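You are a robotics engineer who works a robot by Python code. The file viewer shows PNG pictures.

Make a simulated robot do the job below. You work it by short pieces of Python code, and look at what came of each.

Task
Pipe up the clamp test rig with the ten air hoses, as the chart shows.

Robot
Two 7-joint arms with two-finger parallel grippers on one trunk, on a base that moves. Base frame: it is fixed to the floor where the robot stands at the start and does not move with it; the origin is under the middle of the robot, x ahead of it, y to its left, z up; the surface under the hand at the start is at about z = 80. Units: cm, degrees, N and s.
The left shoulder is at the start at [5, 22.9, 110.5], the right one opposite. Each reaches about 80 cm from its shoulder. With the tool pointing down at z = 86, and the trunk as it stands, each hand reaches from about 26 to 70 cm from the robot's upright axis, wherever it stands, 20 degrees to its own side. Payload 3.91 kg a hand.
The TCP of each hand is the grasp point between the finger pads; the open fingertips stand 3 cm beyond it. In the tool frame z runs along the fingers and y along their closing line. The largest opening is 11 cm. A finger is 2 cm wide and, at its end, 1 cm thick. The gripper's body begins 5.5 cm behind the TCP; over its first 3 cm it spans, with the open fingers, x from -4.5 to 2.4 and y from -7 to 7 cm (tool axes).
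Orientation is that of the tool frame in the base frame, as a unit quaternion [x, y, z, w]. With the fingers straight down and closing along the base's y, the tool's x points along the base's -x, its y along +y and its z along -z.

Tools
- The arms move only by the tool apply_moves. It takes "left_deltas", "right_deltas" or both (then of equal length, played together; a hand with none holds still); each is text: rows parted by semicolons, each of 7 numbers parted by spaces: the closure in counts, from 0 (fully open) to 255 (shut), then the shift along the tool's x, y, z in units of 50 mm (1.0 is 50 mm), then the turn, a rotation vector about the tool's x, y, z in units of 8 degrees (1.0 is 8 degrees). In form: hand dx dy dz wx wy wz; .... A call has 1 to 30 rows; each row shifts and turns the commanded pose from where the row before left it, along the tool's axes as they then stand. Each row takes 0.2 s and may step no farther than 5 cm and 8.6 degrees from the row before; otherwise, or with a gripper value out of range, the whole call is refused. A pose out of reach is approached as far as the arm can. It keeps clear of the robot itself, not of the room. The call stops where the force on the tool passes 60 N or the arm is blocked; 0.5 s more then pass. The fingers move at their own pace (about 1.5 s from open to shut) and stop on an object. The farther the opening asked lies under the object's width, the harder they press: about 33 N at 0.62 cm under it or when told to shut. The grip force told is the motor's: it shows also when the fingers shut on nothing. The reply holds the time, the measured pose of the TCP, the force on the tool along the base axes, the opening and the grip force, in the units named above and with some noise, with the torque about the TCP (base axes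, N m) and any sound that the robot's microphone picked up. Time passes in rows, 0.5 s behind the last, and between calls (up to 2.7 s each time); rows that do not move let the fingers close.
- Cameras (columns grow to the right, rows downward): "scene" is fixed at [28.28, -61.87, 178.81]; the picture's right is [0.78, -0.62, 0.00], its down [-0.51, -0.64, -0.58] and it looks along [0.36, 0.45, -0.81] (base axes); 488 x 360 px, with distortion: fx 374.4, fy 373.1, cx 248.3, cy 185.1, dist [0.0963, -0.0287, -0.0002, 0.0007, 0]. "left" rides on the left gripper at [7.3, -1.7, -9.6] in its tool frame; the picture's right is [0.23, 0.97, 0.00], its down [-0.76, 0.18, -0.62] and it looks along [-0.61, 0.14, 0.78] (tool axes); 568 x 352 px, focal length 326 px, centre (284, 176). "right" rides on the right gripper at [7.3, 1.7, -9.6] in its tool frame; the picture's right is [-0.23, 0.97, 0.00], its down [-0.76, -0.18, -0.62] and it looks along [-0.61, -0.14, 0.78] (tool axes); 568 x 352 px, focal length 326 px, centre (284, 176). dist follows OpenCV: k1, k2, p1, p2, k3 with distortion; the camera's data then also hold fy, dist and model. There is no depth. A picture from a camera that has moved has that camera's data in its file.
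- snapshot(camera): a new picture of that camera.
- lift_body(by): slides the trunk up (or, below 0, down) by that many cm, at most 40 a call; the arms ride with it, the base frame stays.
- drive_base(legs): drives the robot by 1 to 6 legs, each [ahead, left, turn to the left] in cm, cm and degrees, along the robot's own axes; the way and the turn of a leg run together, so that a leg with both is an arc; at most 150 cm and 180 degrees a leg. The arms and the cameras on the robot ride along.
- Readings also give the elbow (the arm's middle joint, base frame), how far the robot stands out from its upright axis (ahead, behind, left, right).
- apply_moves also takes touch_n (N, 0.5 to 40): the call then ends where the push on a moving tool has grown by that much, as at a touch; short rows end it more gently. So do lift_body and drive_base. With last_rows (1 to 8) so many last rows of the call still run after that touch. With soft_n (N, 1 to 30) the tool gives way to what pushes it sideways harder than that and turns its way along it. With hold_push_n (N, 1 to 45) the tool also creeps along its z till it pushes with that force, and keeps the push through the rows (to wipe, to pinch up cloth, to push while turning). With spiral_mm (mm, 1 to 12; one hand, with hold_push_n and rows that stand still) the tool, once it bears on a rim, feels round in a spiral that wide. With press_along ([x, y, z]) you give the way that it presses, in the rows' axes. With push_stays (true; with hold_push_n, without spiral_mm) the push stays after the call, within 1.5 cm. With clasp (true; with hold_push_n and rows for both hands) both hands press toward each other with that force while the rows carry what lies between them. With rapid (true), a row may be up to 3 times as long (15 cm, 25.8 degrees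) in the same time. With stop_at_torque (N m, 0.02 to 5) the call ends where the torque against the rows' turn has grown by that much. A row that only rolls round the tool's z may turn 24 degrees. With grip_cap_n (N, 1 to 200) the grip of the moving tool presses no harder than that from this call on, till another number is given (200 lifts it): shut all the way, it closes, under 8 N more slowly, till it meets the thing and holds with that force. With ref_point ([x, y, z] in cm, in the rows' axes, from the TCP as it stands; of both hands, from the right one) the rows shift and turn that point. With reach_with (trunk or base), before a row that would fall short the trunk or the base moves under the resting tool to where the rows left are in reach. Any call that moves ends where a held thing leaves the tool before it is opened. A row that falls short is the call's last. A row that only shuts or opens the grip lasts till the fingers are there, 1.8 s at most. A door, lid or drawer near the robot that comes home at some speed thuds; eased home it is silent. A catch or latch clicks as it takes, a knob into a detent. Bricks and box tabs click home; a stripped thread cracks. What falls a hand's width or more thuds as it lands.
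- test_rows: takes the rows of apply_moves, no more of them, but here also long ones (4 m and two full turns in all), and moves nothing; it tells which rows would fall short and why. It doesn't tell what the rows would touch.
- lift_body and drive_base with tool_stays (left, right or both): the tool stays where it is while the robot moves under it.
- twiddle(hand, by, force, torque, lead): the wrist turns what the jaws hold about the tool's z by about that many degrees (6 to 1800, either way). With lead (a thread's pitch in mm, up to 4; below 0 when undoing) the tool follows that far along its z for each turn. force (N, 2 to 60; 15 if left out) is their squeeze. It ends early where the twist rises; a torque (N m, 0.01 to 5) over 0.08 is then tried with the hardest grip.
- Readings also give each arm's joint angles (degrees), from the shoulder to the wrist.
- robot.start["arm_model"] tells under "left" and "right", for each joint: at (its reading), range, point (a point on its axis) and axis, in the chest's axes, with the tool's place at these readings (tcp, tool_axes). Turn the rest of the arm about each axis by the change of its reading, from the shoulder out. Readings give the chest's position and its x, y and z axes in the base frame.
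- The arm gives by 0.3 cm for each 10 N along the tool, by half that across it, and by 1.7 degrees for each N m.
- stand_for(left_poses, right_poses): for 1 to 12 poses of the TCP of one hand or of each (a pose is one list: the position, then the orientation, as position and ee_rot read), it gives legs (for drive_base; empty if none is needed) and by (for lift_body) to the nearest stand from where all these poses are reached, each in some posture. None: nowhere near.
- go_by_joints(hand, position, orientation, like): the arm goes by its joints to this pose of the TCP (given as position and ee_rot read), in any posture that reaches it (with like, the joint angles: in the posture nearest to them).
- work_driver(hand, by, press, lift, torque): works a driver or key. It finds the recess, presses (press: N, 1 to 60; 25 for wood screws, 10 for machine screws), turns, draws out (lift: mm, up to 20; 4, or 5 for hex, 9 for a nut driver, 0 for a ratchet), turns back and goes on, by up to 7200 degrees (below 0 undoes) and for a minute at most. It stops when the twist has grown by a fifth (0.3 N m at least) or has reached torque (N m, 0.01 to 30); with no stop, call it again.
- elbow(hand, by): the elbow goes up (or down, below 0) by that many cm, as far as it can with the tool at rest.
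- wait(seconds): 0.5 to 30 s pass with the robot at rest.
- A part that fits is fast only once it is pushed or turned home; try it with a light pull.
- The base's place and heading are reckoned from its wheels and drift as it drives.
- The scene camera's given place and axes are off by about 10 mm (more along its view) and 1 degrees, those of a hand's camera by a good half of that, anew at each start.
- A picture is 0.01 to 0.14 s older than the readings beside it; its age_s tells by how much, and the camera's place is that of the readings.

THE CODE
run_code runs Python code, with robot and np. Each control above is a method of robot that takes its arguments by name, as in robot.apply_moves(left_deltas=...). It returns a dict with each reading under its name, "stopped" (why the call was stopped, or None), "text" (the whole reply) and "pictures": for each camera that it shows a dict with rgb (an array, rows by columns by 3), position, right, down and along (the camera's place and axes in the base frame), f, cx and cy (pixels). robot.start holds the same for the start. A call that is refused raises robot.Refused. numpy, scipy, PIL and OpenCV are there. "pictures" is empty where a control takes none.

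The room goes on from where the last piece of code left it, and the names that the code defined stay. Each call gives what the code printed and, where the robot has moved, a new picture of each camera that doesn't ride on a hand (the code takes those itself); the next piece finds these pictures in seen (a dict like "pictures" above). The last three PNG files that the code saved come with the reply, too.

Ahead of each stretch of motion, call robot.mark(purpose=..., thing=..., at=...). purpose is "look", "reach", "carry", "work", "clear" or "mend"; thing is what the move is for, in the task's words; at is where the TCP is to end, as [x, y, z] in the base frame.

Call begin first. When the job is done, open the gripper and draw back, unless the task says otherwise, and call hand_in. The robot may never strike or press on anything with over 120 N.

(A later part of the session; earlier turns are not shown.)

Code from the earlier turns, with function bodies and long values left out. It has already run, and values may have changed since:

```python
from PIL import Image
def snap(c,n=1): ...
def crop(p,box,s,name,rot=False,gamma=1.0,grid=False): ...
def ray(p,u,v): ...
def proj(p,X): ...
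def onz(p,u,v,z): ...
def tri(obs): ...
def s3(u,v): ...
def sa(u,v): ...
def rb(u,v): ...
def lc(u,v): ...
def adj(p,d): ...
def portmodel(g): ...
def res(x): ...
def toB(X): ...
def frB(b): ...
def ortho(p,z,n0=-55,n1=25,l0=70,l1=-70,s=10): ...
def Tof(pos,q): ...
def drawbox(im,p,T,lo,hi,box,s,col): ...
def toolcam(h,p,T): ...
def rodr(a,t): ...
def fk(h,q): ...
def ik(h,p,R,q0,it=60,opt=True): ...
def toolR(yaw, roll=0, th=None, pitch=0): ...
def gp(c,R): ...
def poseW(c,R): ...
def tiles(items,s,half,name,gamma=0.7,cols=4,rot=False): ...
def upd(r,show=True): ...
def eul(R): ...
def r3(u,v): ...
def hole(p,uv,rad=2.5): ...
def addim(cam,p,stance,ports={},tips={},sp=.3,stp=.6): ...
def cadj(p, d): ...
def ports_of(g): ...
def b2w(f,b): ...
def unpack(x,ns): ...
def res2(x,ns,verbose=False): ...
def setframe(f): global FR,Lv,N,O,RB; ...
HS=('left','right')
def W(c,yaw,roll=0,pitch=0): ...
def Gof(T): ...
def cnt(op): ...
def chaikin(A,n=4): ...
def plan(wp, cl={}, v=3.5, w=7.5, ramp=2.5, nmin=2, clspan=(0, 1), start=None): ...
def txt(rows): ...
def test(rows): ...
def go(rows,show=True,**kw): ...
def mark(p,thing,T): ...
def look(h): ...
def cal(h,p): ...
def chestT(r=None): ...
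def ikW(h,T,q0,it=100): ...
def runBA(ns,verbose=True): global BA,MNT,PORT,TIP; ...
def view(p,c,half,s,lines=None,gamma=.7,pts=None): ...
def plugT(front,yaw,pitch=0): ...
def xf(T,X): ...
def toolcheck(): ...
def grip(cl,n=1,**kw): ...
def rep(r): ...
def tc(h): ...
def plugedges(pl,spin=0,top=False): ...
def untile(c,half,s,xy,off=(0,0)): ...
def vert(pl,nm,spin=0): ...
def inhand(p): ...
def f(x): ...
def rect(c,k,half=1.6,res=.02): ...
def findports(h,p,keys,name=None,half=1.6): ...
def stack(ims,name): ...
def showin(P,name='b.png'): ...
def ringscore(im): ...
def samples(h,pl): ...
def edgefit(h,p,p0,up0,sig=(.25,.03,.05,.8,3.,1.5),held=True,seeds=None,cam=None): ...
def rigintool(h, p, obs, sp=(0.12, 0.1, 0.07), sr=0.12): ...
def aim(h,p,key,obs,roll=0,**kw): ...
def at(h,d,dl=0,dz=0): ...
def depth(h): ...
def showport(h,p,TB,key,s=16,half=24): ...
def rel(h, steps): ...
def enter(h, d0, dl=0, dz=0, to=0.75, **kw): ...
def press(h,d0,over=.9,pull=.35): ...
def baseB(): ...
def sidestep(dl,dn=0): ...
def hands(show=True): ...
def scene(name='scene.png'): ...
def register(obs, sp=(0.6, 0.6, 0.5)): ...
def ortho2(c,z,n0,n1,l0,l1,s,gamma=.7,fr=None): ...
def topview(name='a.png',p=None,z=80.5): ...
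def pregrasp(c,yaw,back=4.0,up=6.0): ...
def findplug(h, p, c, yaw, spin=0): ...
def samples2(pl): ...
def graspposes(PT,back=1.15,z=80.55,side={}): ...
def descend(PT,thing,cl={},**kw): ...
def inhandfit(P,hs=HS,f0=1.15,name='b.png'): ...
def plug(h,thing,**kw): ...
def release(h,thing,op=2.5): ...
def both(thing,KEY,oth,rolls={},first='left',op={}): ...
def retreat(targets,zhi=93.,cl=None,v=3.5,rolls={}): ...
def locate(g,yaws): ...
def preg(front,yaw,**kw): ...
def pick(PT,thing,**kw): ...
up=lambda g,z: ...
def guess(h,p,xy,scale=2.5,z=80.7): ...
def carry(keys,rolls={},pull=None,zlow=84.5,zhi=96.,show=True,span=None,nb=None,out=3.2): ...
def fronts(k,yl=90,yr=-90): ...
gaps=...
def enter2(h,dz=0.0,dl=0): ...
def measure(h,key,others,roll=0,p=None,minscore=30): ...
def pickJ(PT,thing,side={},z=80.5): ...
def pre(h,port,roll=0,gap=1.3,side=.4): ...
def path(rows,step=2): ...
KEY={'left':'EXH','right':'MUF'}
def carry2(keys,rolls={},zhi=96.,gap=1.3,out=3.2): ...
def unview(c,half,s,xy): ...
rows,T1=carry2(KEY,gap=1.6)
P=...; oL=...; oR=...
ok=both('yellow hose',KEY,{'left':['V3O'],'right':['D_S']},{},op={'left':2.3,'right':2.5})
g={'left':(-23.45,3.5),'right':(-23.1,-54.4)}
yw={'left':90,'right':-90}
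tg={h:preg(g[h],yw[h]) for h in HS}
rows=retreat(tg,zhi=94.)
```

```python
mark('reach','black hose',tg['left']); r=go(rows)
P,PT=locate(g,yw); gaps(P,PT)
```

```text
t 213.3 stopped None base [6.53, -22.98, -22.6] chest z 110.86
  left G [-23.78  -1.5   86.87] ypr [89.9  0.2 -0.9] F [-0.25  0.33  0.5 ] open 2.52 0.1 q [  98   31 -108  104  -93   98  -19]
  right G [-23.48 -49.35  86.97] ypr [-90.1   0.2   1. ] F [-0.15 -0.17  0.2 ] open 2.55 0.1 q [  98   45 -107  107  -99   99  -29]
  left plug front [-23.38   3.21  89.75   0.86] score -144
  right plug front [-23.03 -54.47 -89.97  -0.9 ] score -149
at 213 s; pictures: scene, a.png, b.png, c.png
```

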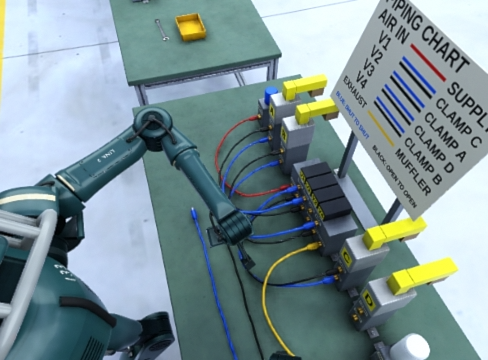

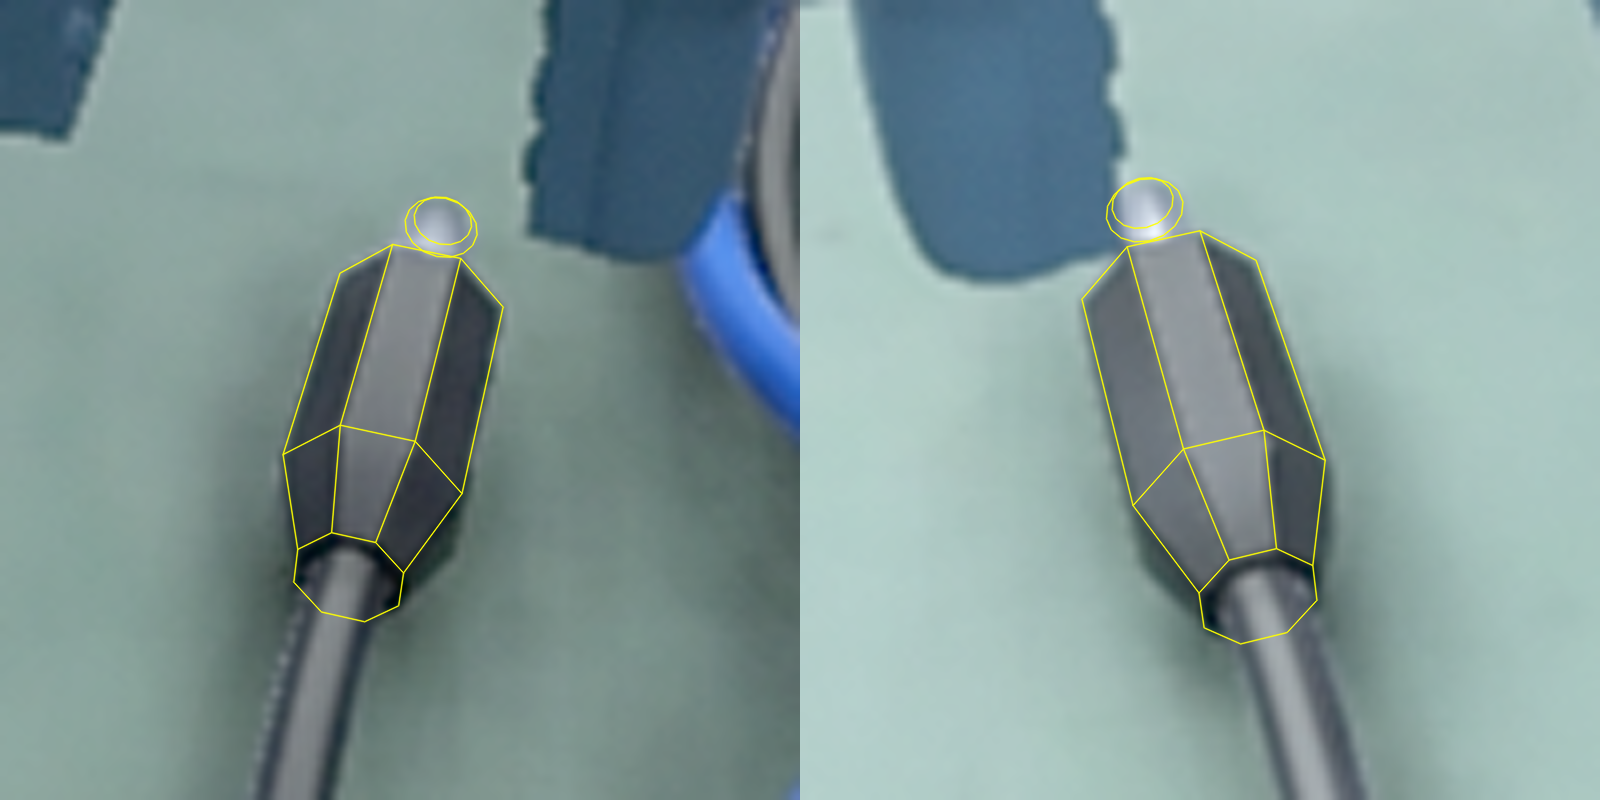

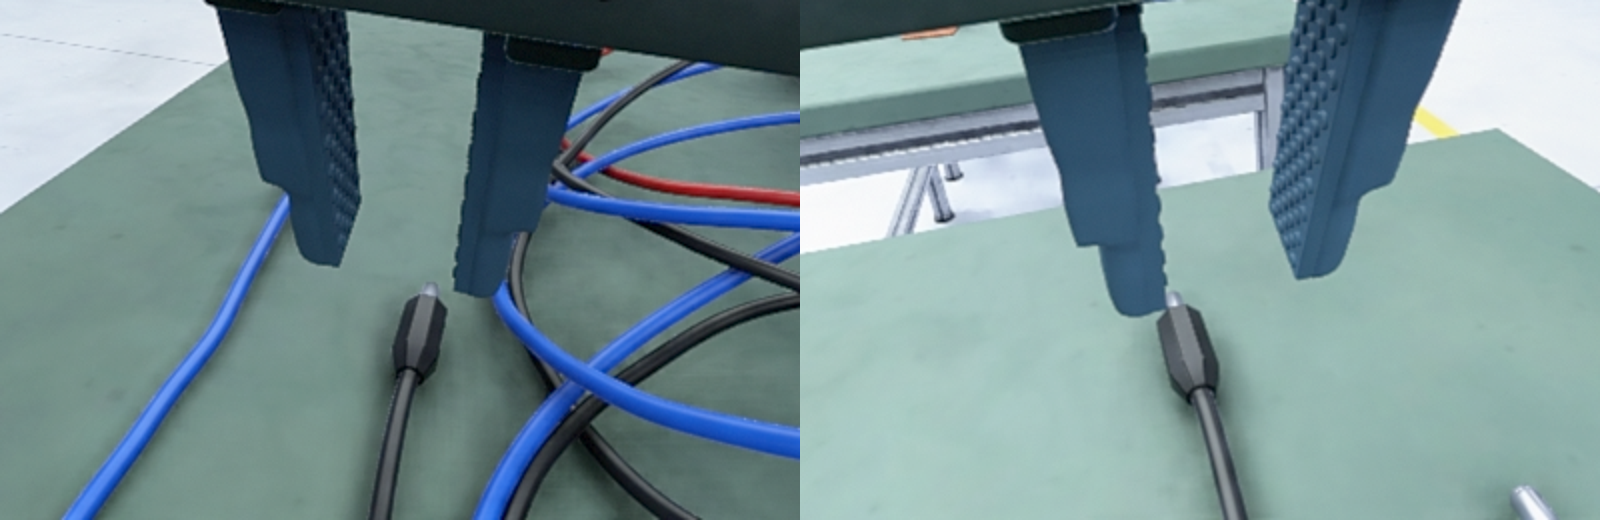

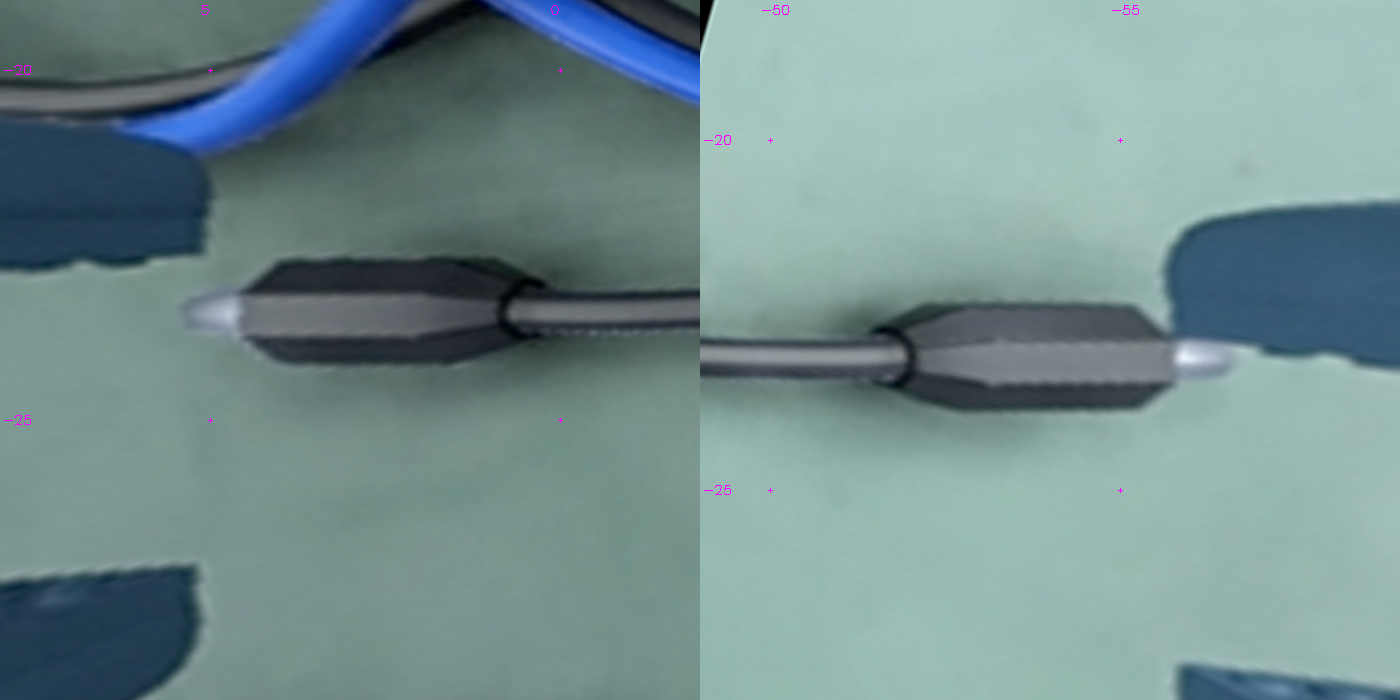

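```python
ok=pickJ(PT,'black hose',side={'left':-.35}); print(ok)
KEY={'left':'V3O','right':'D_O'}; ROLL={}
if ok: rows,T1=carry(KEY,ROLL,show=False); path(rows); test(rows)
```

```text
rows 7 every row is in reach
t 215.2 stopped None base [6.53, -22.98, -22.6] chest z 110.87
  left G [-23.73   2.13  80.63] ypr [89.8 -0.   0. ] F [0.16 0.39 3.  ] open 2.52 0.0 q [  92   36 -112  104 -102   92  -21]
  right G [-22.94 -53.29  80.59] ypr [-90.2   0.   -0.1] F [0.39 0.38 3.4 ] open 2.54 0.1 q [  91   49 -111  104 -108   90  -32]
t 215.7 stopped None base [6.53, -22.98, -22.6] chest z 110.88
  left G [-23.93   2.13  80.61] ypr [89.8 -0.   0. ] F [-1.29 -0.54  2.9 ] open 1.36 33.1 q [  92   36 -112  104 -102   92  -21]
  right G [-22.95 -53.19  80.59] ypr [-90.2  -0.    0. ] F [-2.58  0.23  5.9 ] open 1.35 33.4 q [  91   49 -111  104 -108   91  -32]
  left in hand [ 1.27 -0.01  0.09 -0.07  0.24 -1.9 ] -176
  right in hand [ 1.31  0.01  0.08 -0.34 -0.01  1.62] -133
True
0  l [-23.9   2.1  81.3] [90.  0.] 255 r [-22.9 -53.2  81.3] [-90.   0.] 255
2  l [-23.8   2.   86.8] [86.  0.] 255 r [-22.8 -52.2  86.8] [-86.   0.] 255
4  l [-22.1   1.7  92.2] [73. -0.] 255 r [-21.2 -48.9  92.2] [-73.  -0.] 255
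6  l [-19.    1.   94.8] [58. -0.] 255 r [-18.3 -44.8  94.8] [-58.  -0.] 255
8  l [-15.8   0.1  96.1] [43. -0.] 255 r [-15.2 -40.8  96.1] [-43.  -0.] 255
10  l [-12.6  -0.8  96.2] [28. -0.] 255 r [-12.2 -36.8  96.2] [-28.   0.] 255
12  l [-9.4 -1.9 95. ] [13. -0.] 255 r [ -9.2 -32.9  95.3] [-13.   0.] 255
14  l [-6.4 -2.6 89.8] [ 2. -0.] 255 r [ -6.5 -30.4  92.6] [-2.  0.] 255
16  l [-4.6 -2.6 84.7] [ 0. -0.] 255 r [ -4.6 -30.4  90. ] [-0.  0.] 255
17  l [-3.9 -2.6 84.4] [0. 0.] 255 r [ -4.  -30.4  89.7] [0. 0.] 255
rows 18 every row is in reach
at 216 s; pictures: scene, b.png
```

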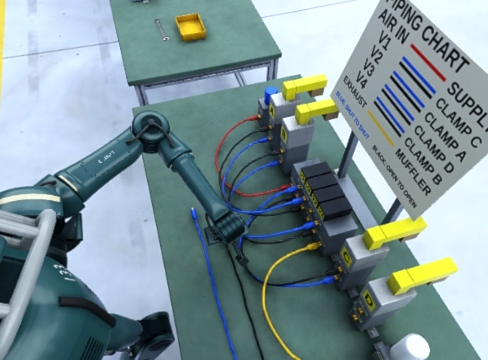

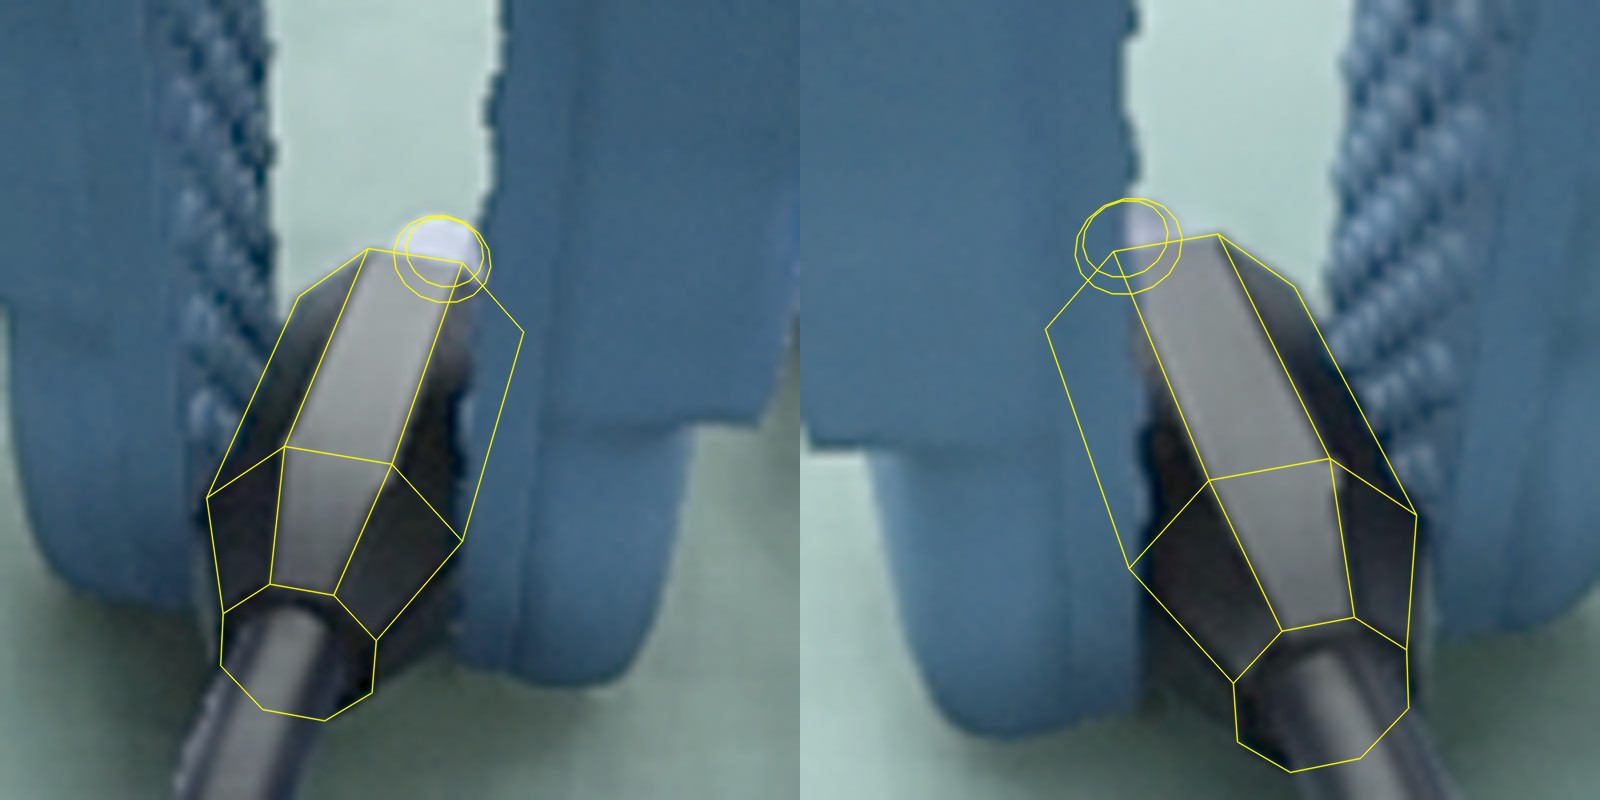

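```python
mark('carry','black hose',T1['left']); r=go(rows)
P=hands(False); Image.fromarray(np.hstack([P[h]['rgb'][::-1,::-1] for h in HS])).save('b.png')
iL,oL=measure('left','V3O',[],p=P['left']); iR,oR=measure('right','D_O',['D_S'],p=P['right']); stack([iL,iR],'a.png')
```

```text
t 219.7 stopped None base [6.53, -22.98, -22.6] chest z 110.6
  left G [-3.79 -2.57 84.23] ypr [ 0.3  0.1 -0.3] F [-0.25 -0.43 -0.4 ] open 1.36 33.2 q [  92   32 -105   77 -105   60 -128]
  right G [ -4.07 -30.51  89.7 ] ypr [ 0.4  0.1 -0.1] F [-0.4  0.7  0.2] open 1.35 32.7 q [  95   20 -100   74 -104   70 -123]
  left V3O offset l,z [ 0.06 -0.06] score 59
  left fit [ 0.03 -0.05  0.02 -0.06 -0.04 -0.  ] res px [-0.  0.]
  left V3O tip from port (n,l,z) [-1.1  -0.49  0.02] axis [1.   0.   0.01]
  right D_O offset l,z [-0.02  0.  ] score 33
  right D_S offset l,z [0.   0.08] score 43
  right fit [ 0.    0.02 -0.    0.    0.01 -0.  ] res px [ 0. -0.]
  right D_O tip from port (n,l,z) [-1.38  0.52  0.06] axis [1. 0. 0.]
at 220 s; pictures: scene, b.png, a.png
```

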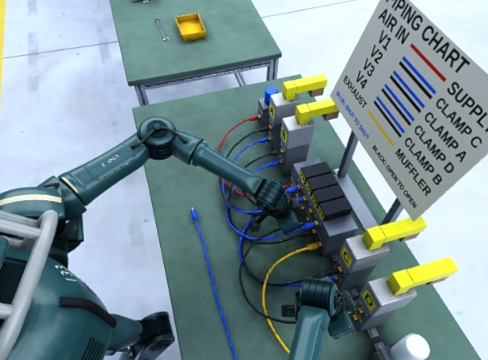

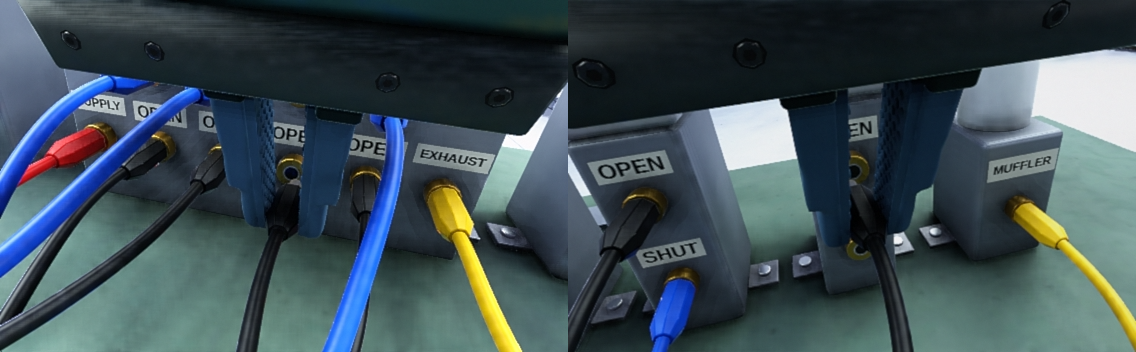

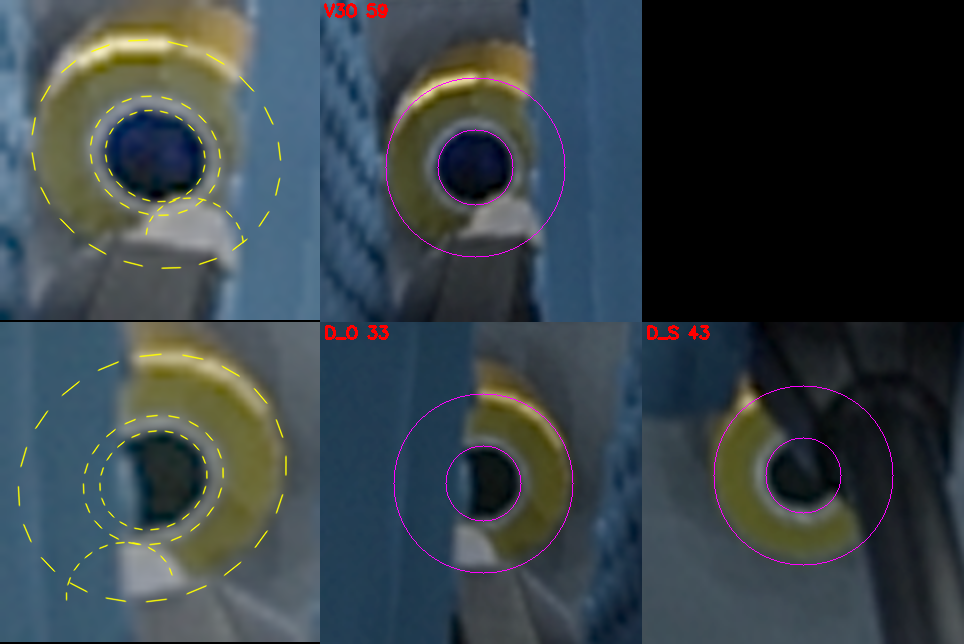

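```python
ok=plug('left','black hose')
if ok:
    release('left','black hose',2.2)
    iR,oR=measure('right','D_O',[],minscore=25); stack([iR],'a.png')
    if 'D_O' in oR:
        ok=plug('right','black hose')
        if ok: release('right','black hose',2.5)
P=hands(False); Image.fromarray(np.hstack([view(P[h],proj(tc(h),[0,0,2.2]),70,5,gamma=.6) for h in HS])).save('b.png')
```

```text
t 221.9 stopped None base [6.53, -22.98, -22.6] chest z 110.6
  left G [-2.19 -2.19 84.43] ypr [-0.4 -0.   0.3] F [-2.94 -1.    1.5 ] open 1.36 32.9 q [  91   30 -104   71 -102   60 -133]
  right G [ -4.12 -30.52  89.75] ypr [ 0.4  0.1 -0.1] F [-0.8  0.1 -0.3] open 1.35 32.7 q [  95   20 -100   74 -104   70 -123]
  depth [ 0.5  -0.15  0.22]
t 224.2 stopped None base [6.55, -22.99, -22.6] chest z 110.56
  left G [-1.32 -2.11 84.32] ypr [-0.5  0.6  0.4] F [ 7.93 -2.67 -0.5 ] open 1.36 32.9 q [  91   30 -104   70 -102   59 -134]
  right G [ -4.05 -30.55  89.79] ypr [ 0.2  0.1 -0. ] F [ 0.02  0.22 -0.3 ] open 1.35 33.1 q [  95   20 -100   74 -104   70 -123]
   ['heard: snap']
  depth [ 1.36 -0.07  0.14] latched True
  right D_O offset l,z [0. 0.] score 37
  right fit [0. 0. 0. 0. 0. 0.] res px [0. 0.]
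  right D_O tip from port (n,l,z) [-1.38  0.48  0.09] axis [1. 0. 0.]
t 227.8 stopped None base [6.53, -22.98, -22.6] chest z 110.69
  left G [-1.35 -2.14 84.36] ypr [-0.5  0.6  0.4] F [-0.5 -0.1  0.2] open 2.16 0.1 q [  91   30 -104   70 -102   59 -134]
  right G [ -2.21 -30.91  89.74] ypr [-0.4 -0.2  0. ] F [-5.25 -0.66 -0.5 ] open 1.35 32.4 q [  94   18  -99   67 -102   69 -127]
  depth [ 0.6  -0.05  0.08]
t 230.0 stopped None base [6.55, -22.99, -22.6] chest z 110.55
  left G [-1.27 -2.12 84.28] ypr [-0.6  0.5  0.4] F [1.04 0.11 0.3 ] open 2.16 0.2 q [  91   30 -104   70 -102   59 -134]
  right G [ -1.43 -30.98  89.63] ypr [-0.2  0.7 -0.1] F [ 9.2   0.78 -1.3 ] open 1.35 32.8 q [  94   18  -99   66 -103   68 -128]
   ['heard: snap']
  depth [ 1.38 -0.12  0.01] latched True
at 231 s; pictures: scene, a.png, b.png
```

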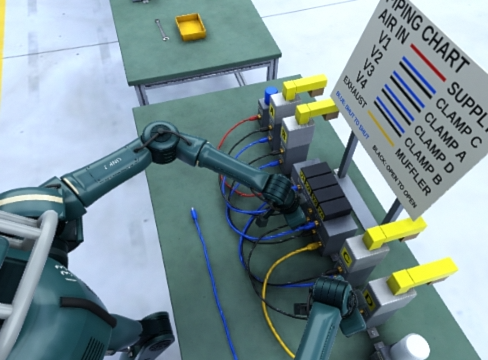

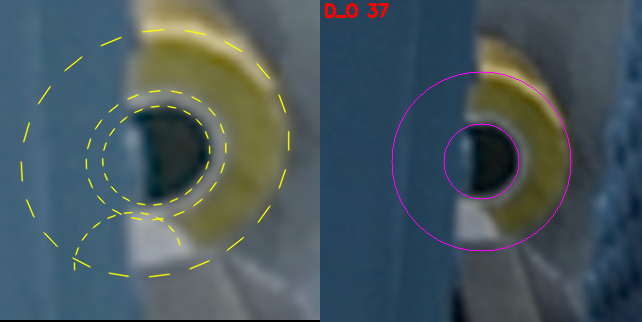

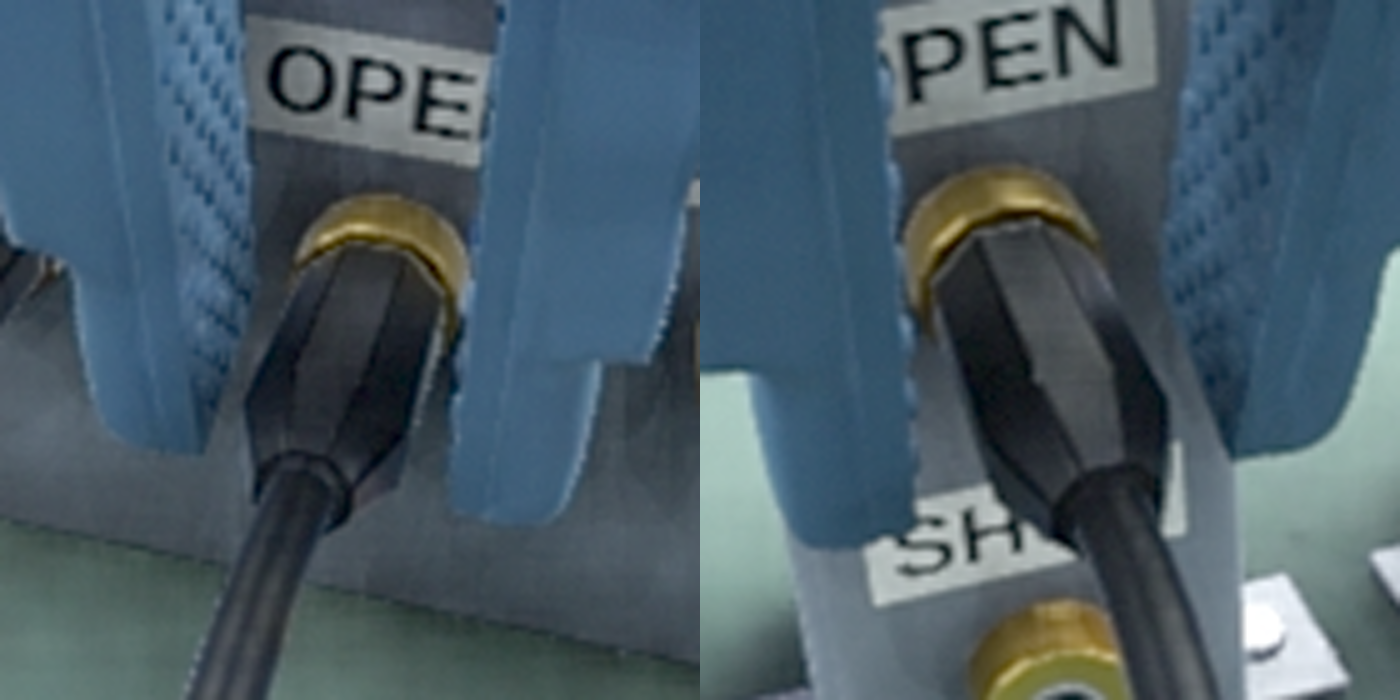

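```python
topview('a.png')
g={'left':(-30.5,13.0),'right':(-29.5,-45.0)}; yw={'left':90,'right':-90}
tg={h:preg(g[h],yw[h]) for h in HS}; rows=retreat(tg,zhi=94.5); path(rows,1); test(rows)
```

```text
0  l [-1.6 -2.1 85. ] [-0.  0.] 204 r [ -1.7 -31.   90.3] [-0. -0.] 197
1  l [-2.3 -2.1 86.8] [-0.  0.] 204 r [ -2.4 -31.   92. ] [-0. -0.] 197
2  l [-4.3 -1.8 89.3] [3. 0.] 204 r [ -4.3 -31.3  93.9] [-3. -0.] 197
3  l [-6.8 -1.2 91.3] [8. 0.] 204 r [ -6.7 -31.8  94.7] [-8. -0.] 197
4  l [-9.5 -0.5 92.8] [14.  0.] 204 r [ -9.3 -32.4  95. ] [-14.  -0.] 197
5  l [-12.    0.3  93.5] [21.  0.] 203 r [-11.7 -33.1  95.1] [-21.  -0.] 197
6  l [-14.3   1.1  93.8] [28.  0.] 202 r [-13.9 -33.9  95.1] [-28.  -0.] 197
7  l [-16.4   2.   93.9] [35.  0.] 201 r [-15.9 -34.6  95. ] [-35.  -0.] 196
8  l [-18.4   2.8  93.8] [42.  0.] 201 r [-17.9 -35.3  94.8] [-42.  -0.] 196
9  l [-20.4   3.6  93.6] [49.  0.] 200 r [-19.7 -36.1  94.6] [-49.  -0.] 196
10  l [-22.3   4.4  93.3] [56.  0.] 199 r [-21.6 -36.8  94.3] [-56.  -0.] 196
11  l [-24.2   5.2  92.8] [63.  0.] 198 r [-23.4 -37.5  93.7] [-63.  -0.] 196
12  l [-26.   6.  92.] [70.  0.] 197 r [-25.2 -38.2  92.9] [-70.  -0.] 195
13  l [-27.8   6.7  90.7] [77.  0.] 196 r [-26.9 -38.8  91.4] [-77.  -0.] 195
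14  l [-29.3   7.3  88.6] [84.  0.] 195 r [-28.4 -39.4  88.9] [-84.  -0.] 195
15  l [-30.2   7.7  87.1] [89.  0.] 195 r [-29.2 -39.7  87.2] [-89.  -0.] 195
16  l [-30.5   7.8  86.6] [90. -0.] 195 r [-29.5 -39.8  86.7] [-90.   0.] 195
rows 17 every row is in reach
at 231 s; pictures: scene, a.png
```

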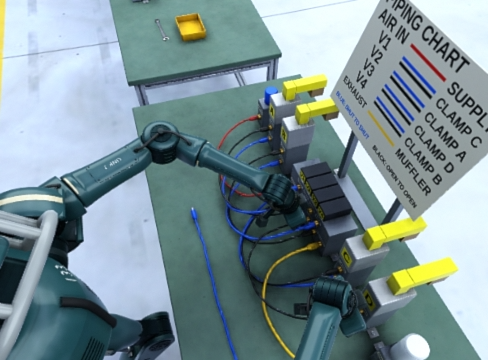

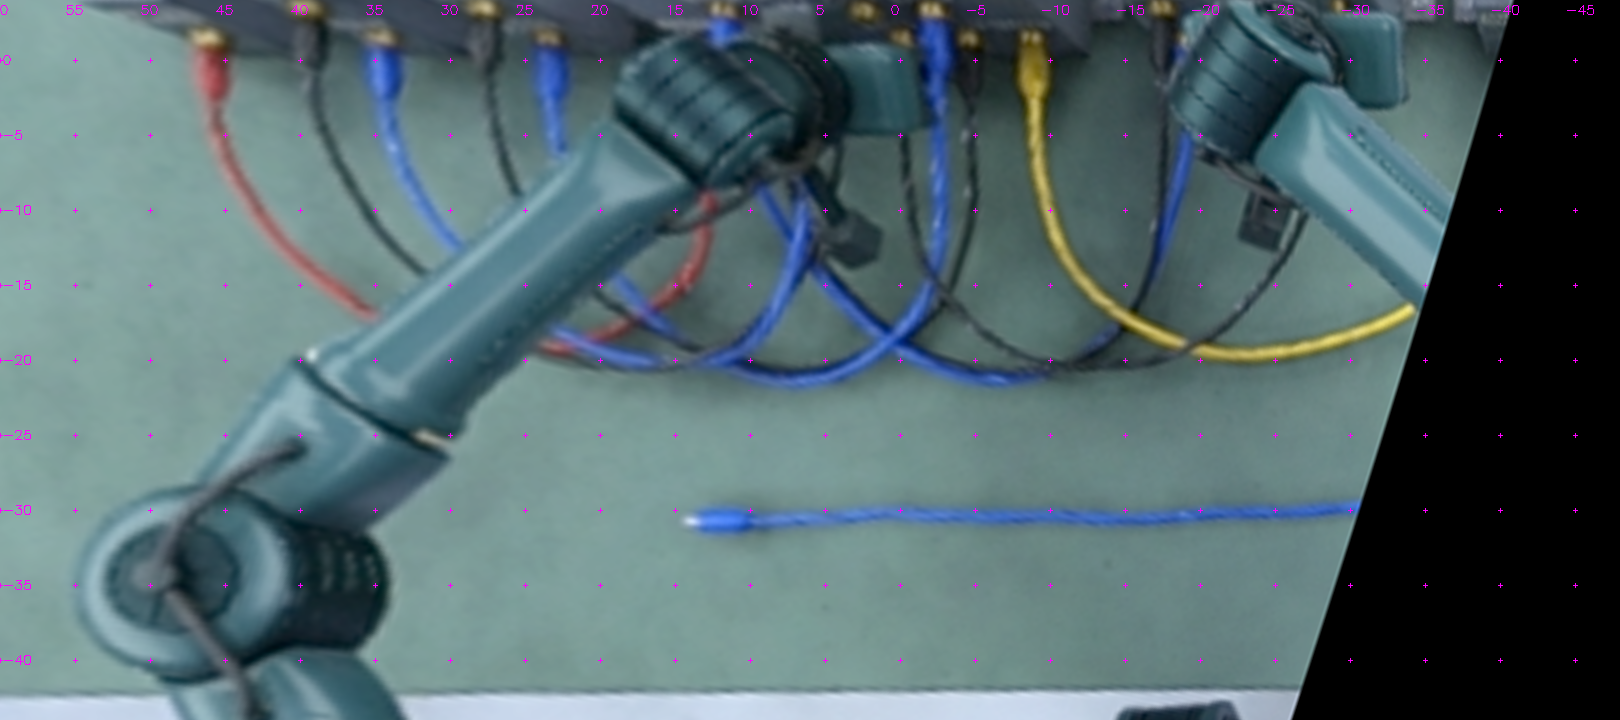

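```python
mark('reach','blue hose',tg['left']); r=go(rows)
P,PT=locate(g,yw)
```

```text
t 235.4 stopped None base [6.53, -22.98, -22.6] chest z 110.81
  left G [-30.98   7.78  86.84] ypr [90.5  0.2 -0.5] F [0.9 0.7 0.1] open 2.53 0.1 q [ 100   54 -110  125  -99  100  -20]
  right G [-30.13 -39.74  87.1 ] ypr [-90.1   0.1   0.4] F [-0.12 -0.48  0.3 ] open 2.56 0.1 q [ 100   33 -109  117  -91   98   -7]
  left plug front [-30.49  12.89  90.67   0.01] score -132
  right plug front [-29.44 -44.9  -89.21  -1.7 ] score -132
at 235 s; pictures: scene, a.png, b.png
```

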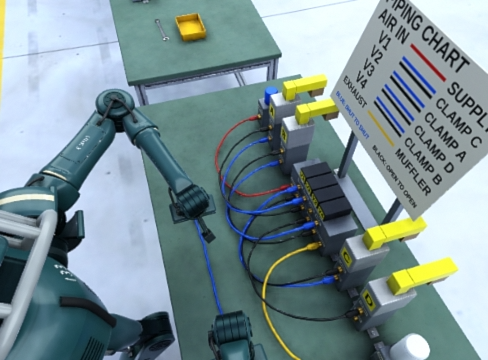

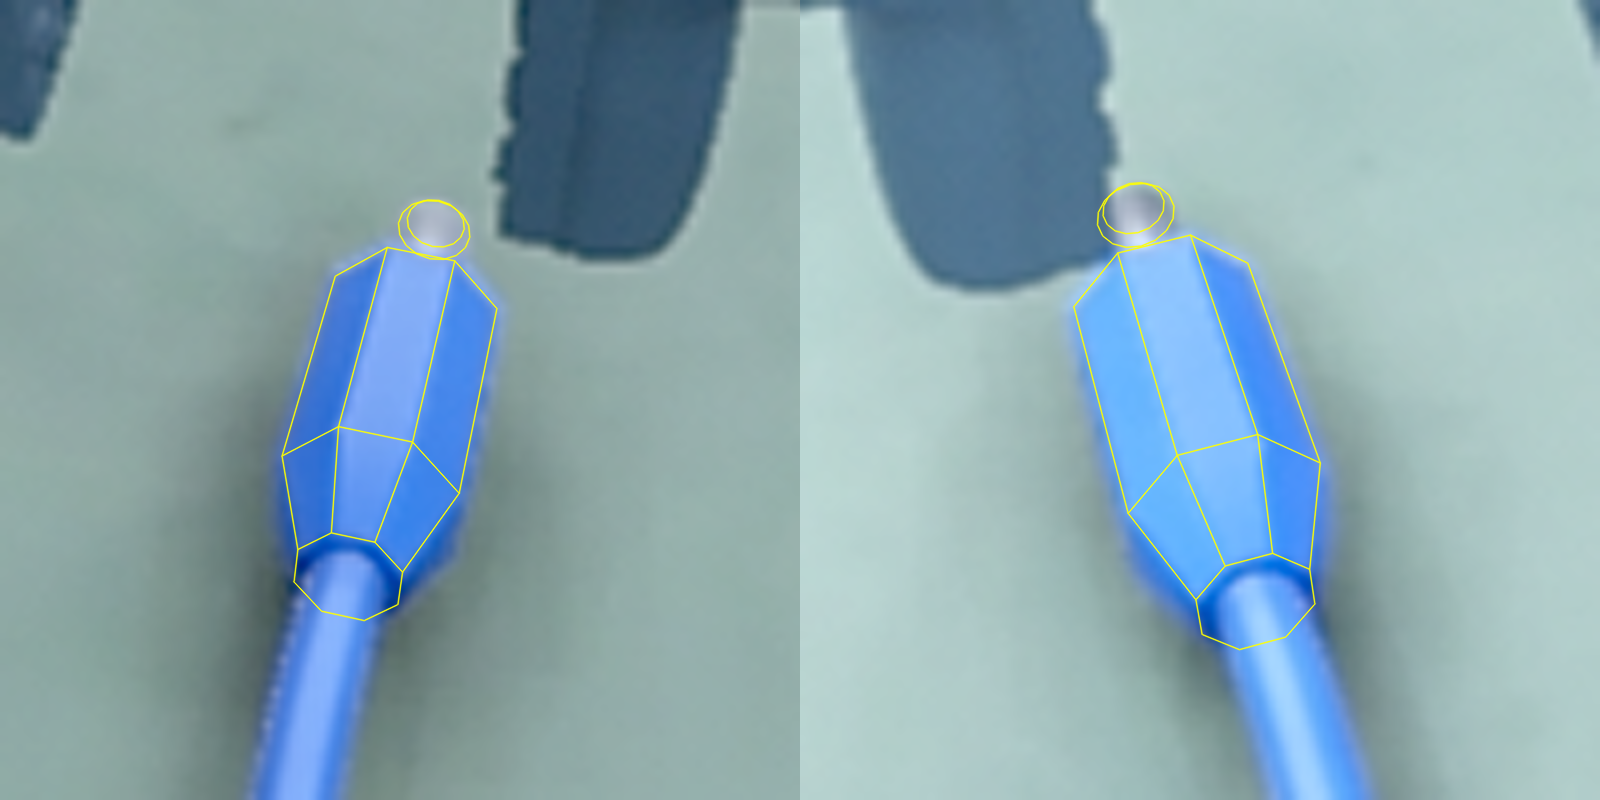

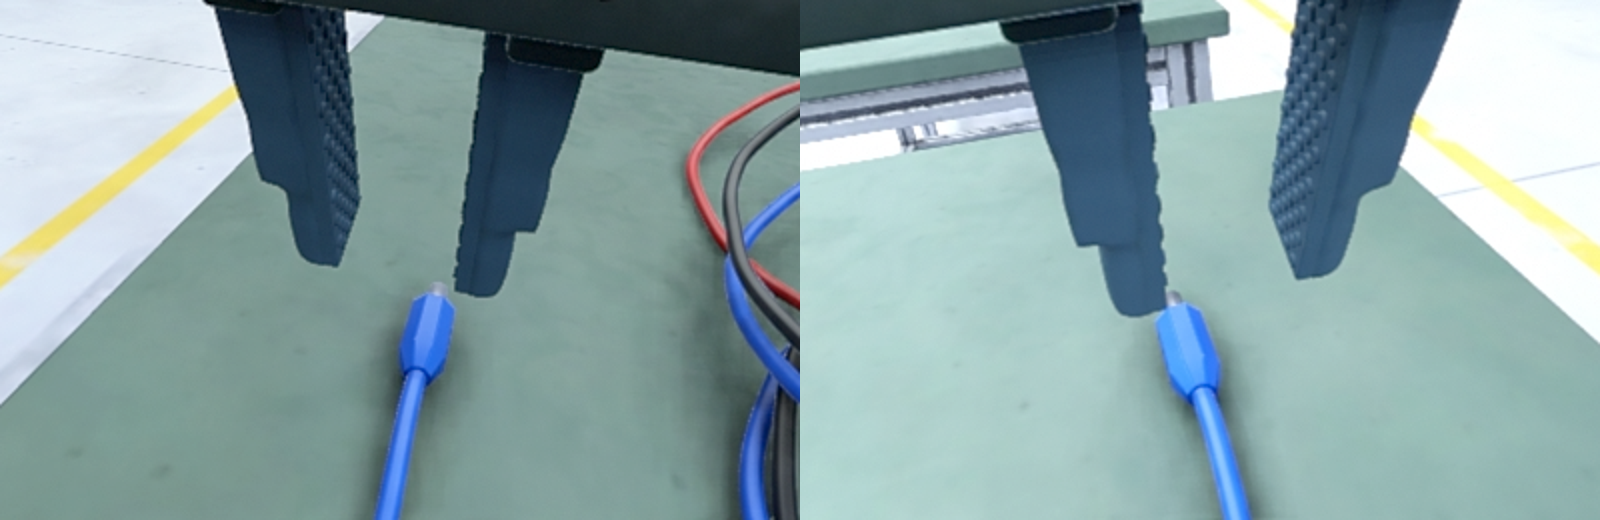

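```python
ok=pickJ(PT,'blue hose'); print(ok)
KEY={'left':'V3S','right':'D_S'}; ROLL={'right':-38}
if ok: rows,T1=carry(KEY,ROLL,show=False); path(rows,1); test(rows)
```

```text
rows 7 every row is in reach
t 237.2 stopped None base [6.53, -22.98, -22.6] chest z 110.83
  left G [-30.51  11.8   80.63] ypr [90.7 -0.1 -0.1] F [0.27 0.65 0.9 ] open 2.54 0.5 q [  93   59 -115  121 -110   92  -24]
  right G [-29.62 -43.8   80.59] ypr [-89.6   0.2   0.3] F [-1.62 -0.02  6.9 ] open 2.56 0.0 q [  94   38 -115  116 -102   92  -11]
t 237.7 stopped None base [6.53, -22.98, -22.6] chest z 110.81
  left G [-30.52  11.8   80.63] ypr [90.7 -0.   0. ] F [ 0.16 -0.91  0.  ] open 1.36 33.0 q [  93   59 -115  121 -110   92  -24]
  right G [-29.58 -43.76  80.59] ypr [-89.    0.3   0. ] F [-0.03 -0.45  5.1 ] open 1.36 33.3 q [  94   38 -115  116 -102   92  -11]
  left in hand [ 1.2   0.02  0.04 -0.35  0.22  1.11] -158
  right in hand [ 1.3   0.01  0.07  0.03 -0.42  0.47] -112
True
0  l [-30.5  11.8  81.3] [91.  0.] 255 r [-29.6 -43.7  81.3] [-89.   0.] 255
1  l [-30.5  11.6  83.3] [90.  0.] 255 r [-29.6 -43.6  83.3] [-89.   0.] 255
2  l [-30.4  11.2  86.6] [87.  0.] 255 r [-29.4 -43.2  86.6] [-86.  -0.] 255
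3  l [-29.9  10.5  89.8] [81. -0.] 255 r [-29.  -42.6  89.8] [-81.  -0.] 255
4  l [-28.4   9.4  92. ] [74. -0.] 255 r [-27.5 -41.8  92. ] [-74.  -2.] 255
5  l [-26.5   8.3  93.4] [67. -0.] 255 r [-25.7 -41.   93.4] [-67.  -4.] 255
6  l [-24.4   7.1  94.5] [60. -0.] 255 r [-23.7 -40.2  94.5] [-60.  -6.] 255
7  l [-22.3   6.   95.3] [53.  0.] 255 r [-21.7 -39.4  95.3] [-53.  -8.] 255
8  l [-20.2   4.8  95.9] [47. -0.] 255 r [-19.7 -38.6  95.9] [-47. -11.] 255
9  l [-18.2   3.7  96.2] [40. -0.] 255 r [-17.8 -37.8  96.2] [-40. -14.] 255
10  l [-16.3   2.6  96.3] [34.  0.] 255 r [-15.9 -37.   96.3] [-34. -17.] 255
11  l [-14.4   1.5  96.2] [27.  0.] 255 r [-14.1 -36.3  96.2] [-27. -20.] 255
12  l [-12.5   0.4  95.9] [21.  0.] 255 r [-12.3 -35.6  95.9] [-21. -24.] 255
13  l [-10.7  -0.7  95.4] [15.  0.] 255 r [-10.5 -34.9  95.3] [-15. -28.] 255
14  l [-8.8 -1.7 94.7] [9. 0.] 255 r [ -8.7 -34.3  94.2] [ -9. -32.] 255
15  l [-6.9 -2.5 93.2] [3. 0.] 255 r [ -7.  -33.8  91.8] [ -3. -35.] 255
16  l [-6.  -2.6 91.5] [1. 0.] 255 r [ -6.1 -33.7  88.6] [ -1. -37.] 255
17  l [-5.  -2.6 89.8] [0. 0.] 255 r [ -5.1 -32.8  85.6] [ -0. -38.] 255
18  l [-4.2 -2.6 89.3] [0. 0.] 255 r [ -4.3 -31.1  84.9] [  0. -38.] 255
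19  l [-3.9 -2.6 89.2] [0. 0.] 255 r [ -4.  -30.5  84.8] [  0. -38.] 255
rows 20 every row is in reach
at 238 s; pictures: scene, b.png
```

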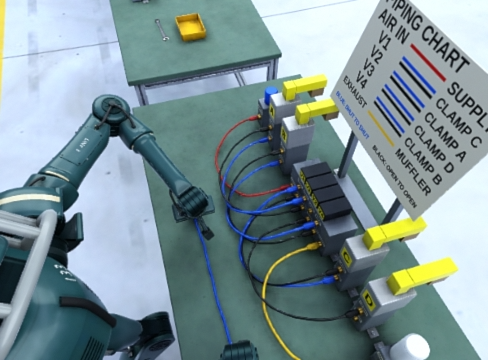

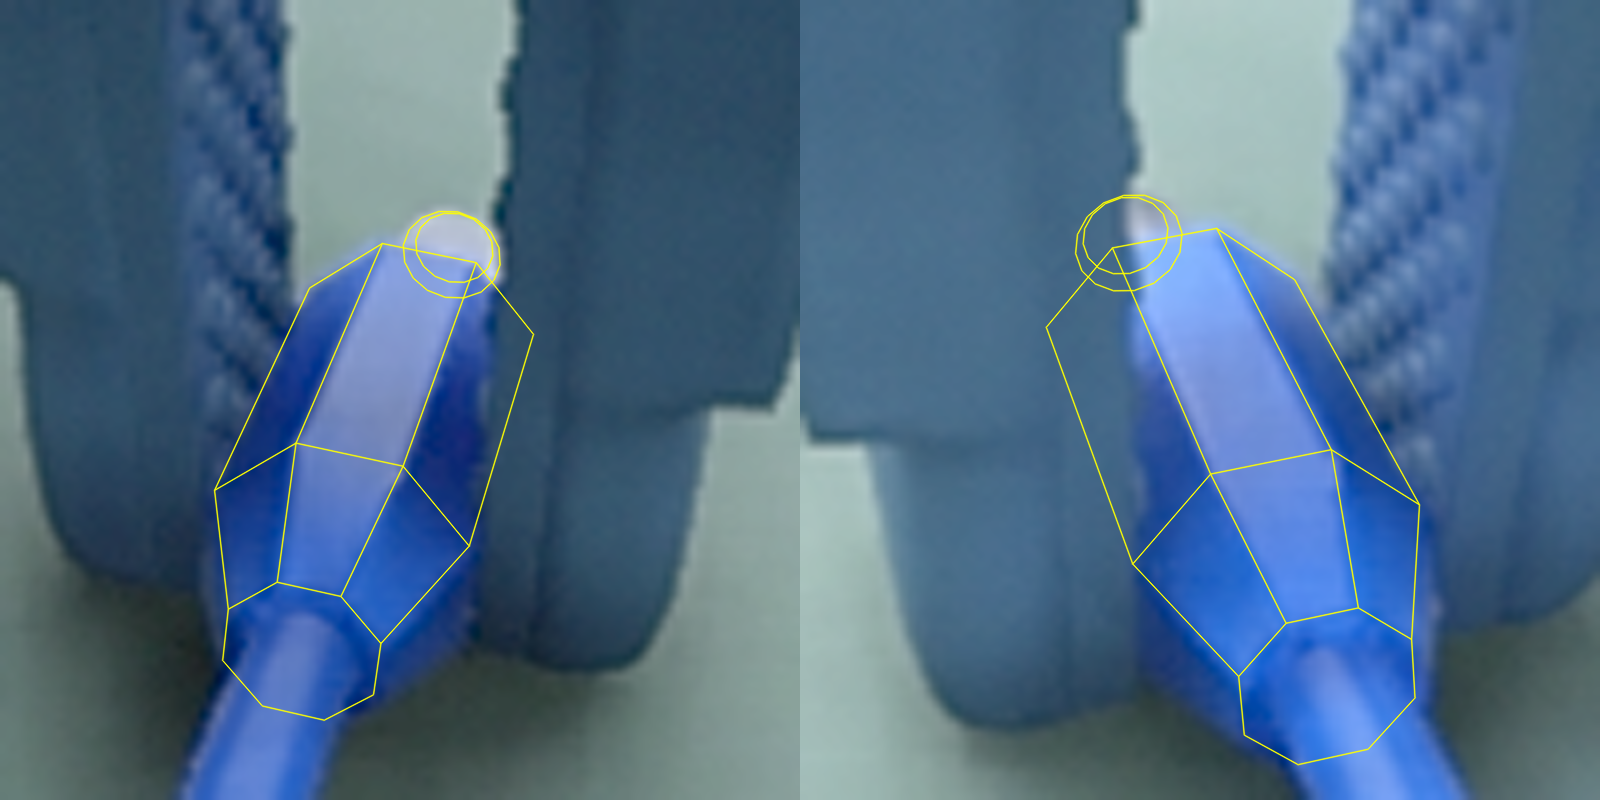

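```python
mark('carry','blue hose',T1['left']); r=go(rows)
P=hands(False); Image.fromarray(np.hstack([P[h]['rgb'][::-1,::-1] for h in HS])).save('b.png')
iL,oL=measure('left','V3S',[],p=P['left']); iR,oR=measure('right','D_S',[],roll=-38,p=P['right'],minscore=20); stack([iL,iR],'a.png')
```

```text
t 242.2 stopped None base [6.53, -22.98, -22.6] chest z 110.5
  left G [-3.88 -2.75 89.06] ypr [-0.1 -0.3 -0.2] F [ 0.52 -0.22  0.2 ] open 1.36 32.8 q [  96   33 -103   78 -101   66 -130]
  right G [ -3.76 -30.71  84.66] ypr [ -0.4   0.1 -38.2] F [-0.62 -1.12 -0.2 ] open 1.36 33.1 q [  79   36  -92   76  -81   38 -139]
  left V3S offset l,z [0.   0.02] score 68
  left fit [-0.01 -0.   -0.01  0.02  0.    0.  ] res px [ 0. -0.]
  left V3S tip from port (n,l,z) [-1.21 -0.61  0.03] axis [ 1.   -0.01 -0.  ]
  right D_S offset l,z [ 0.44 -1.  ] score 29
  right fit [ 0.44 -0.26  0.37 -0.82  0.61  0.01] res px [0.3 0.4]
  right D_S tip from port (n,l,z) [-0.49 -0.04  0.85] axis [ 1.   -0.    0.01]
at 242 s; pictures: scene, b.png, a.png
```

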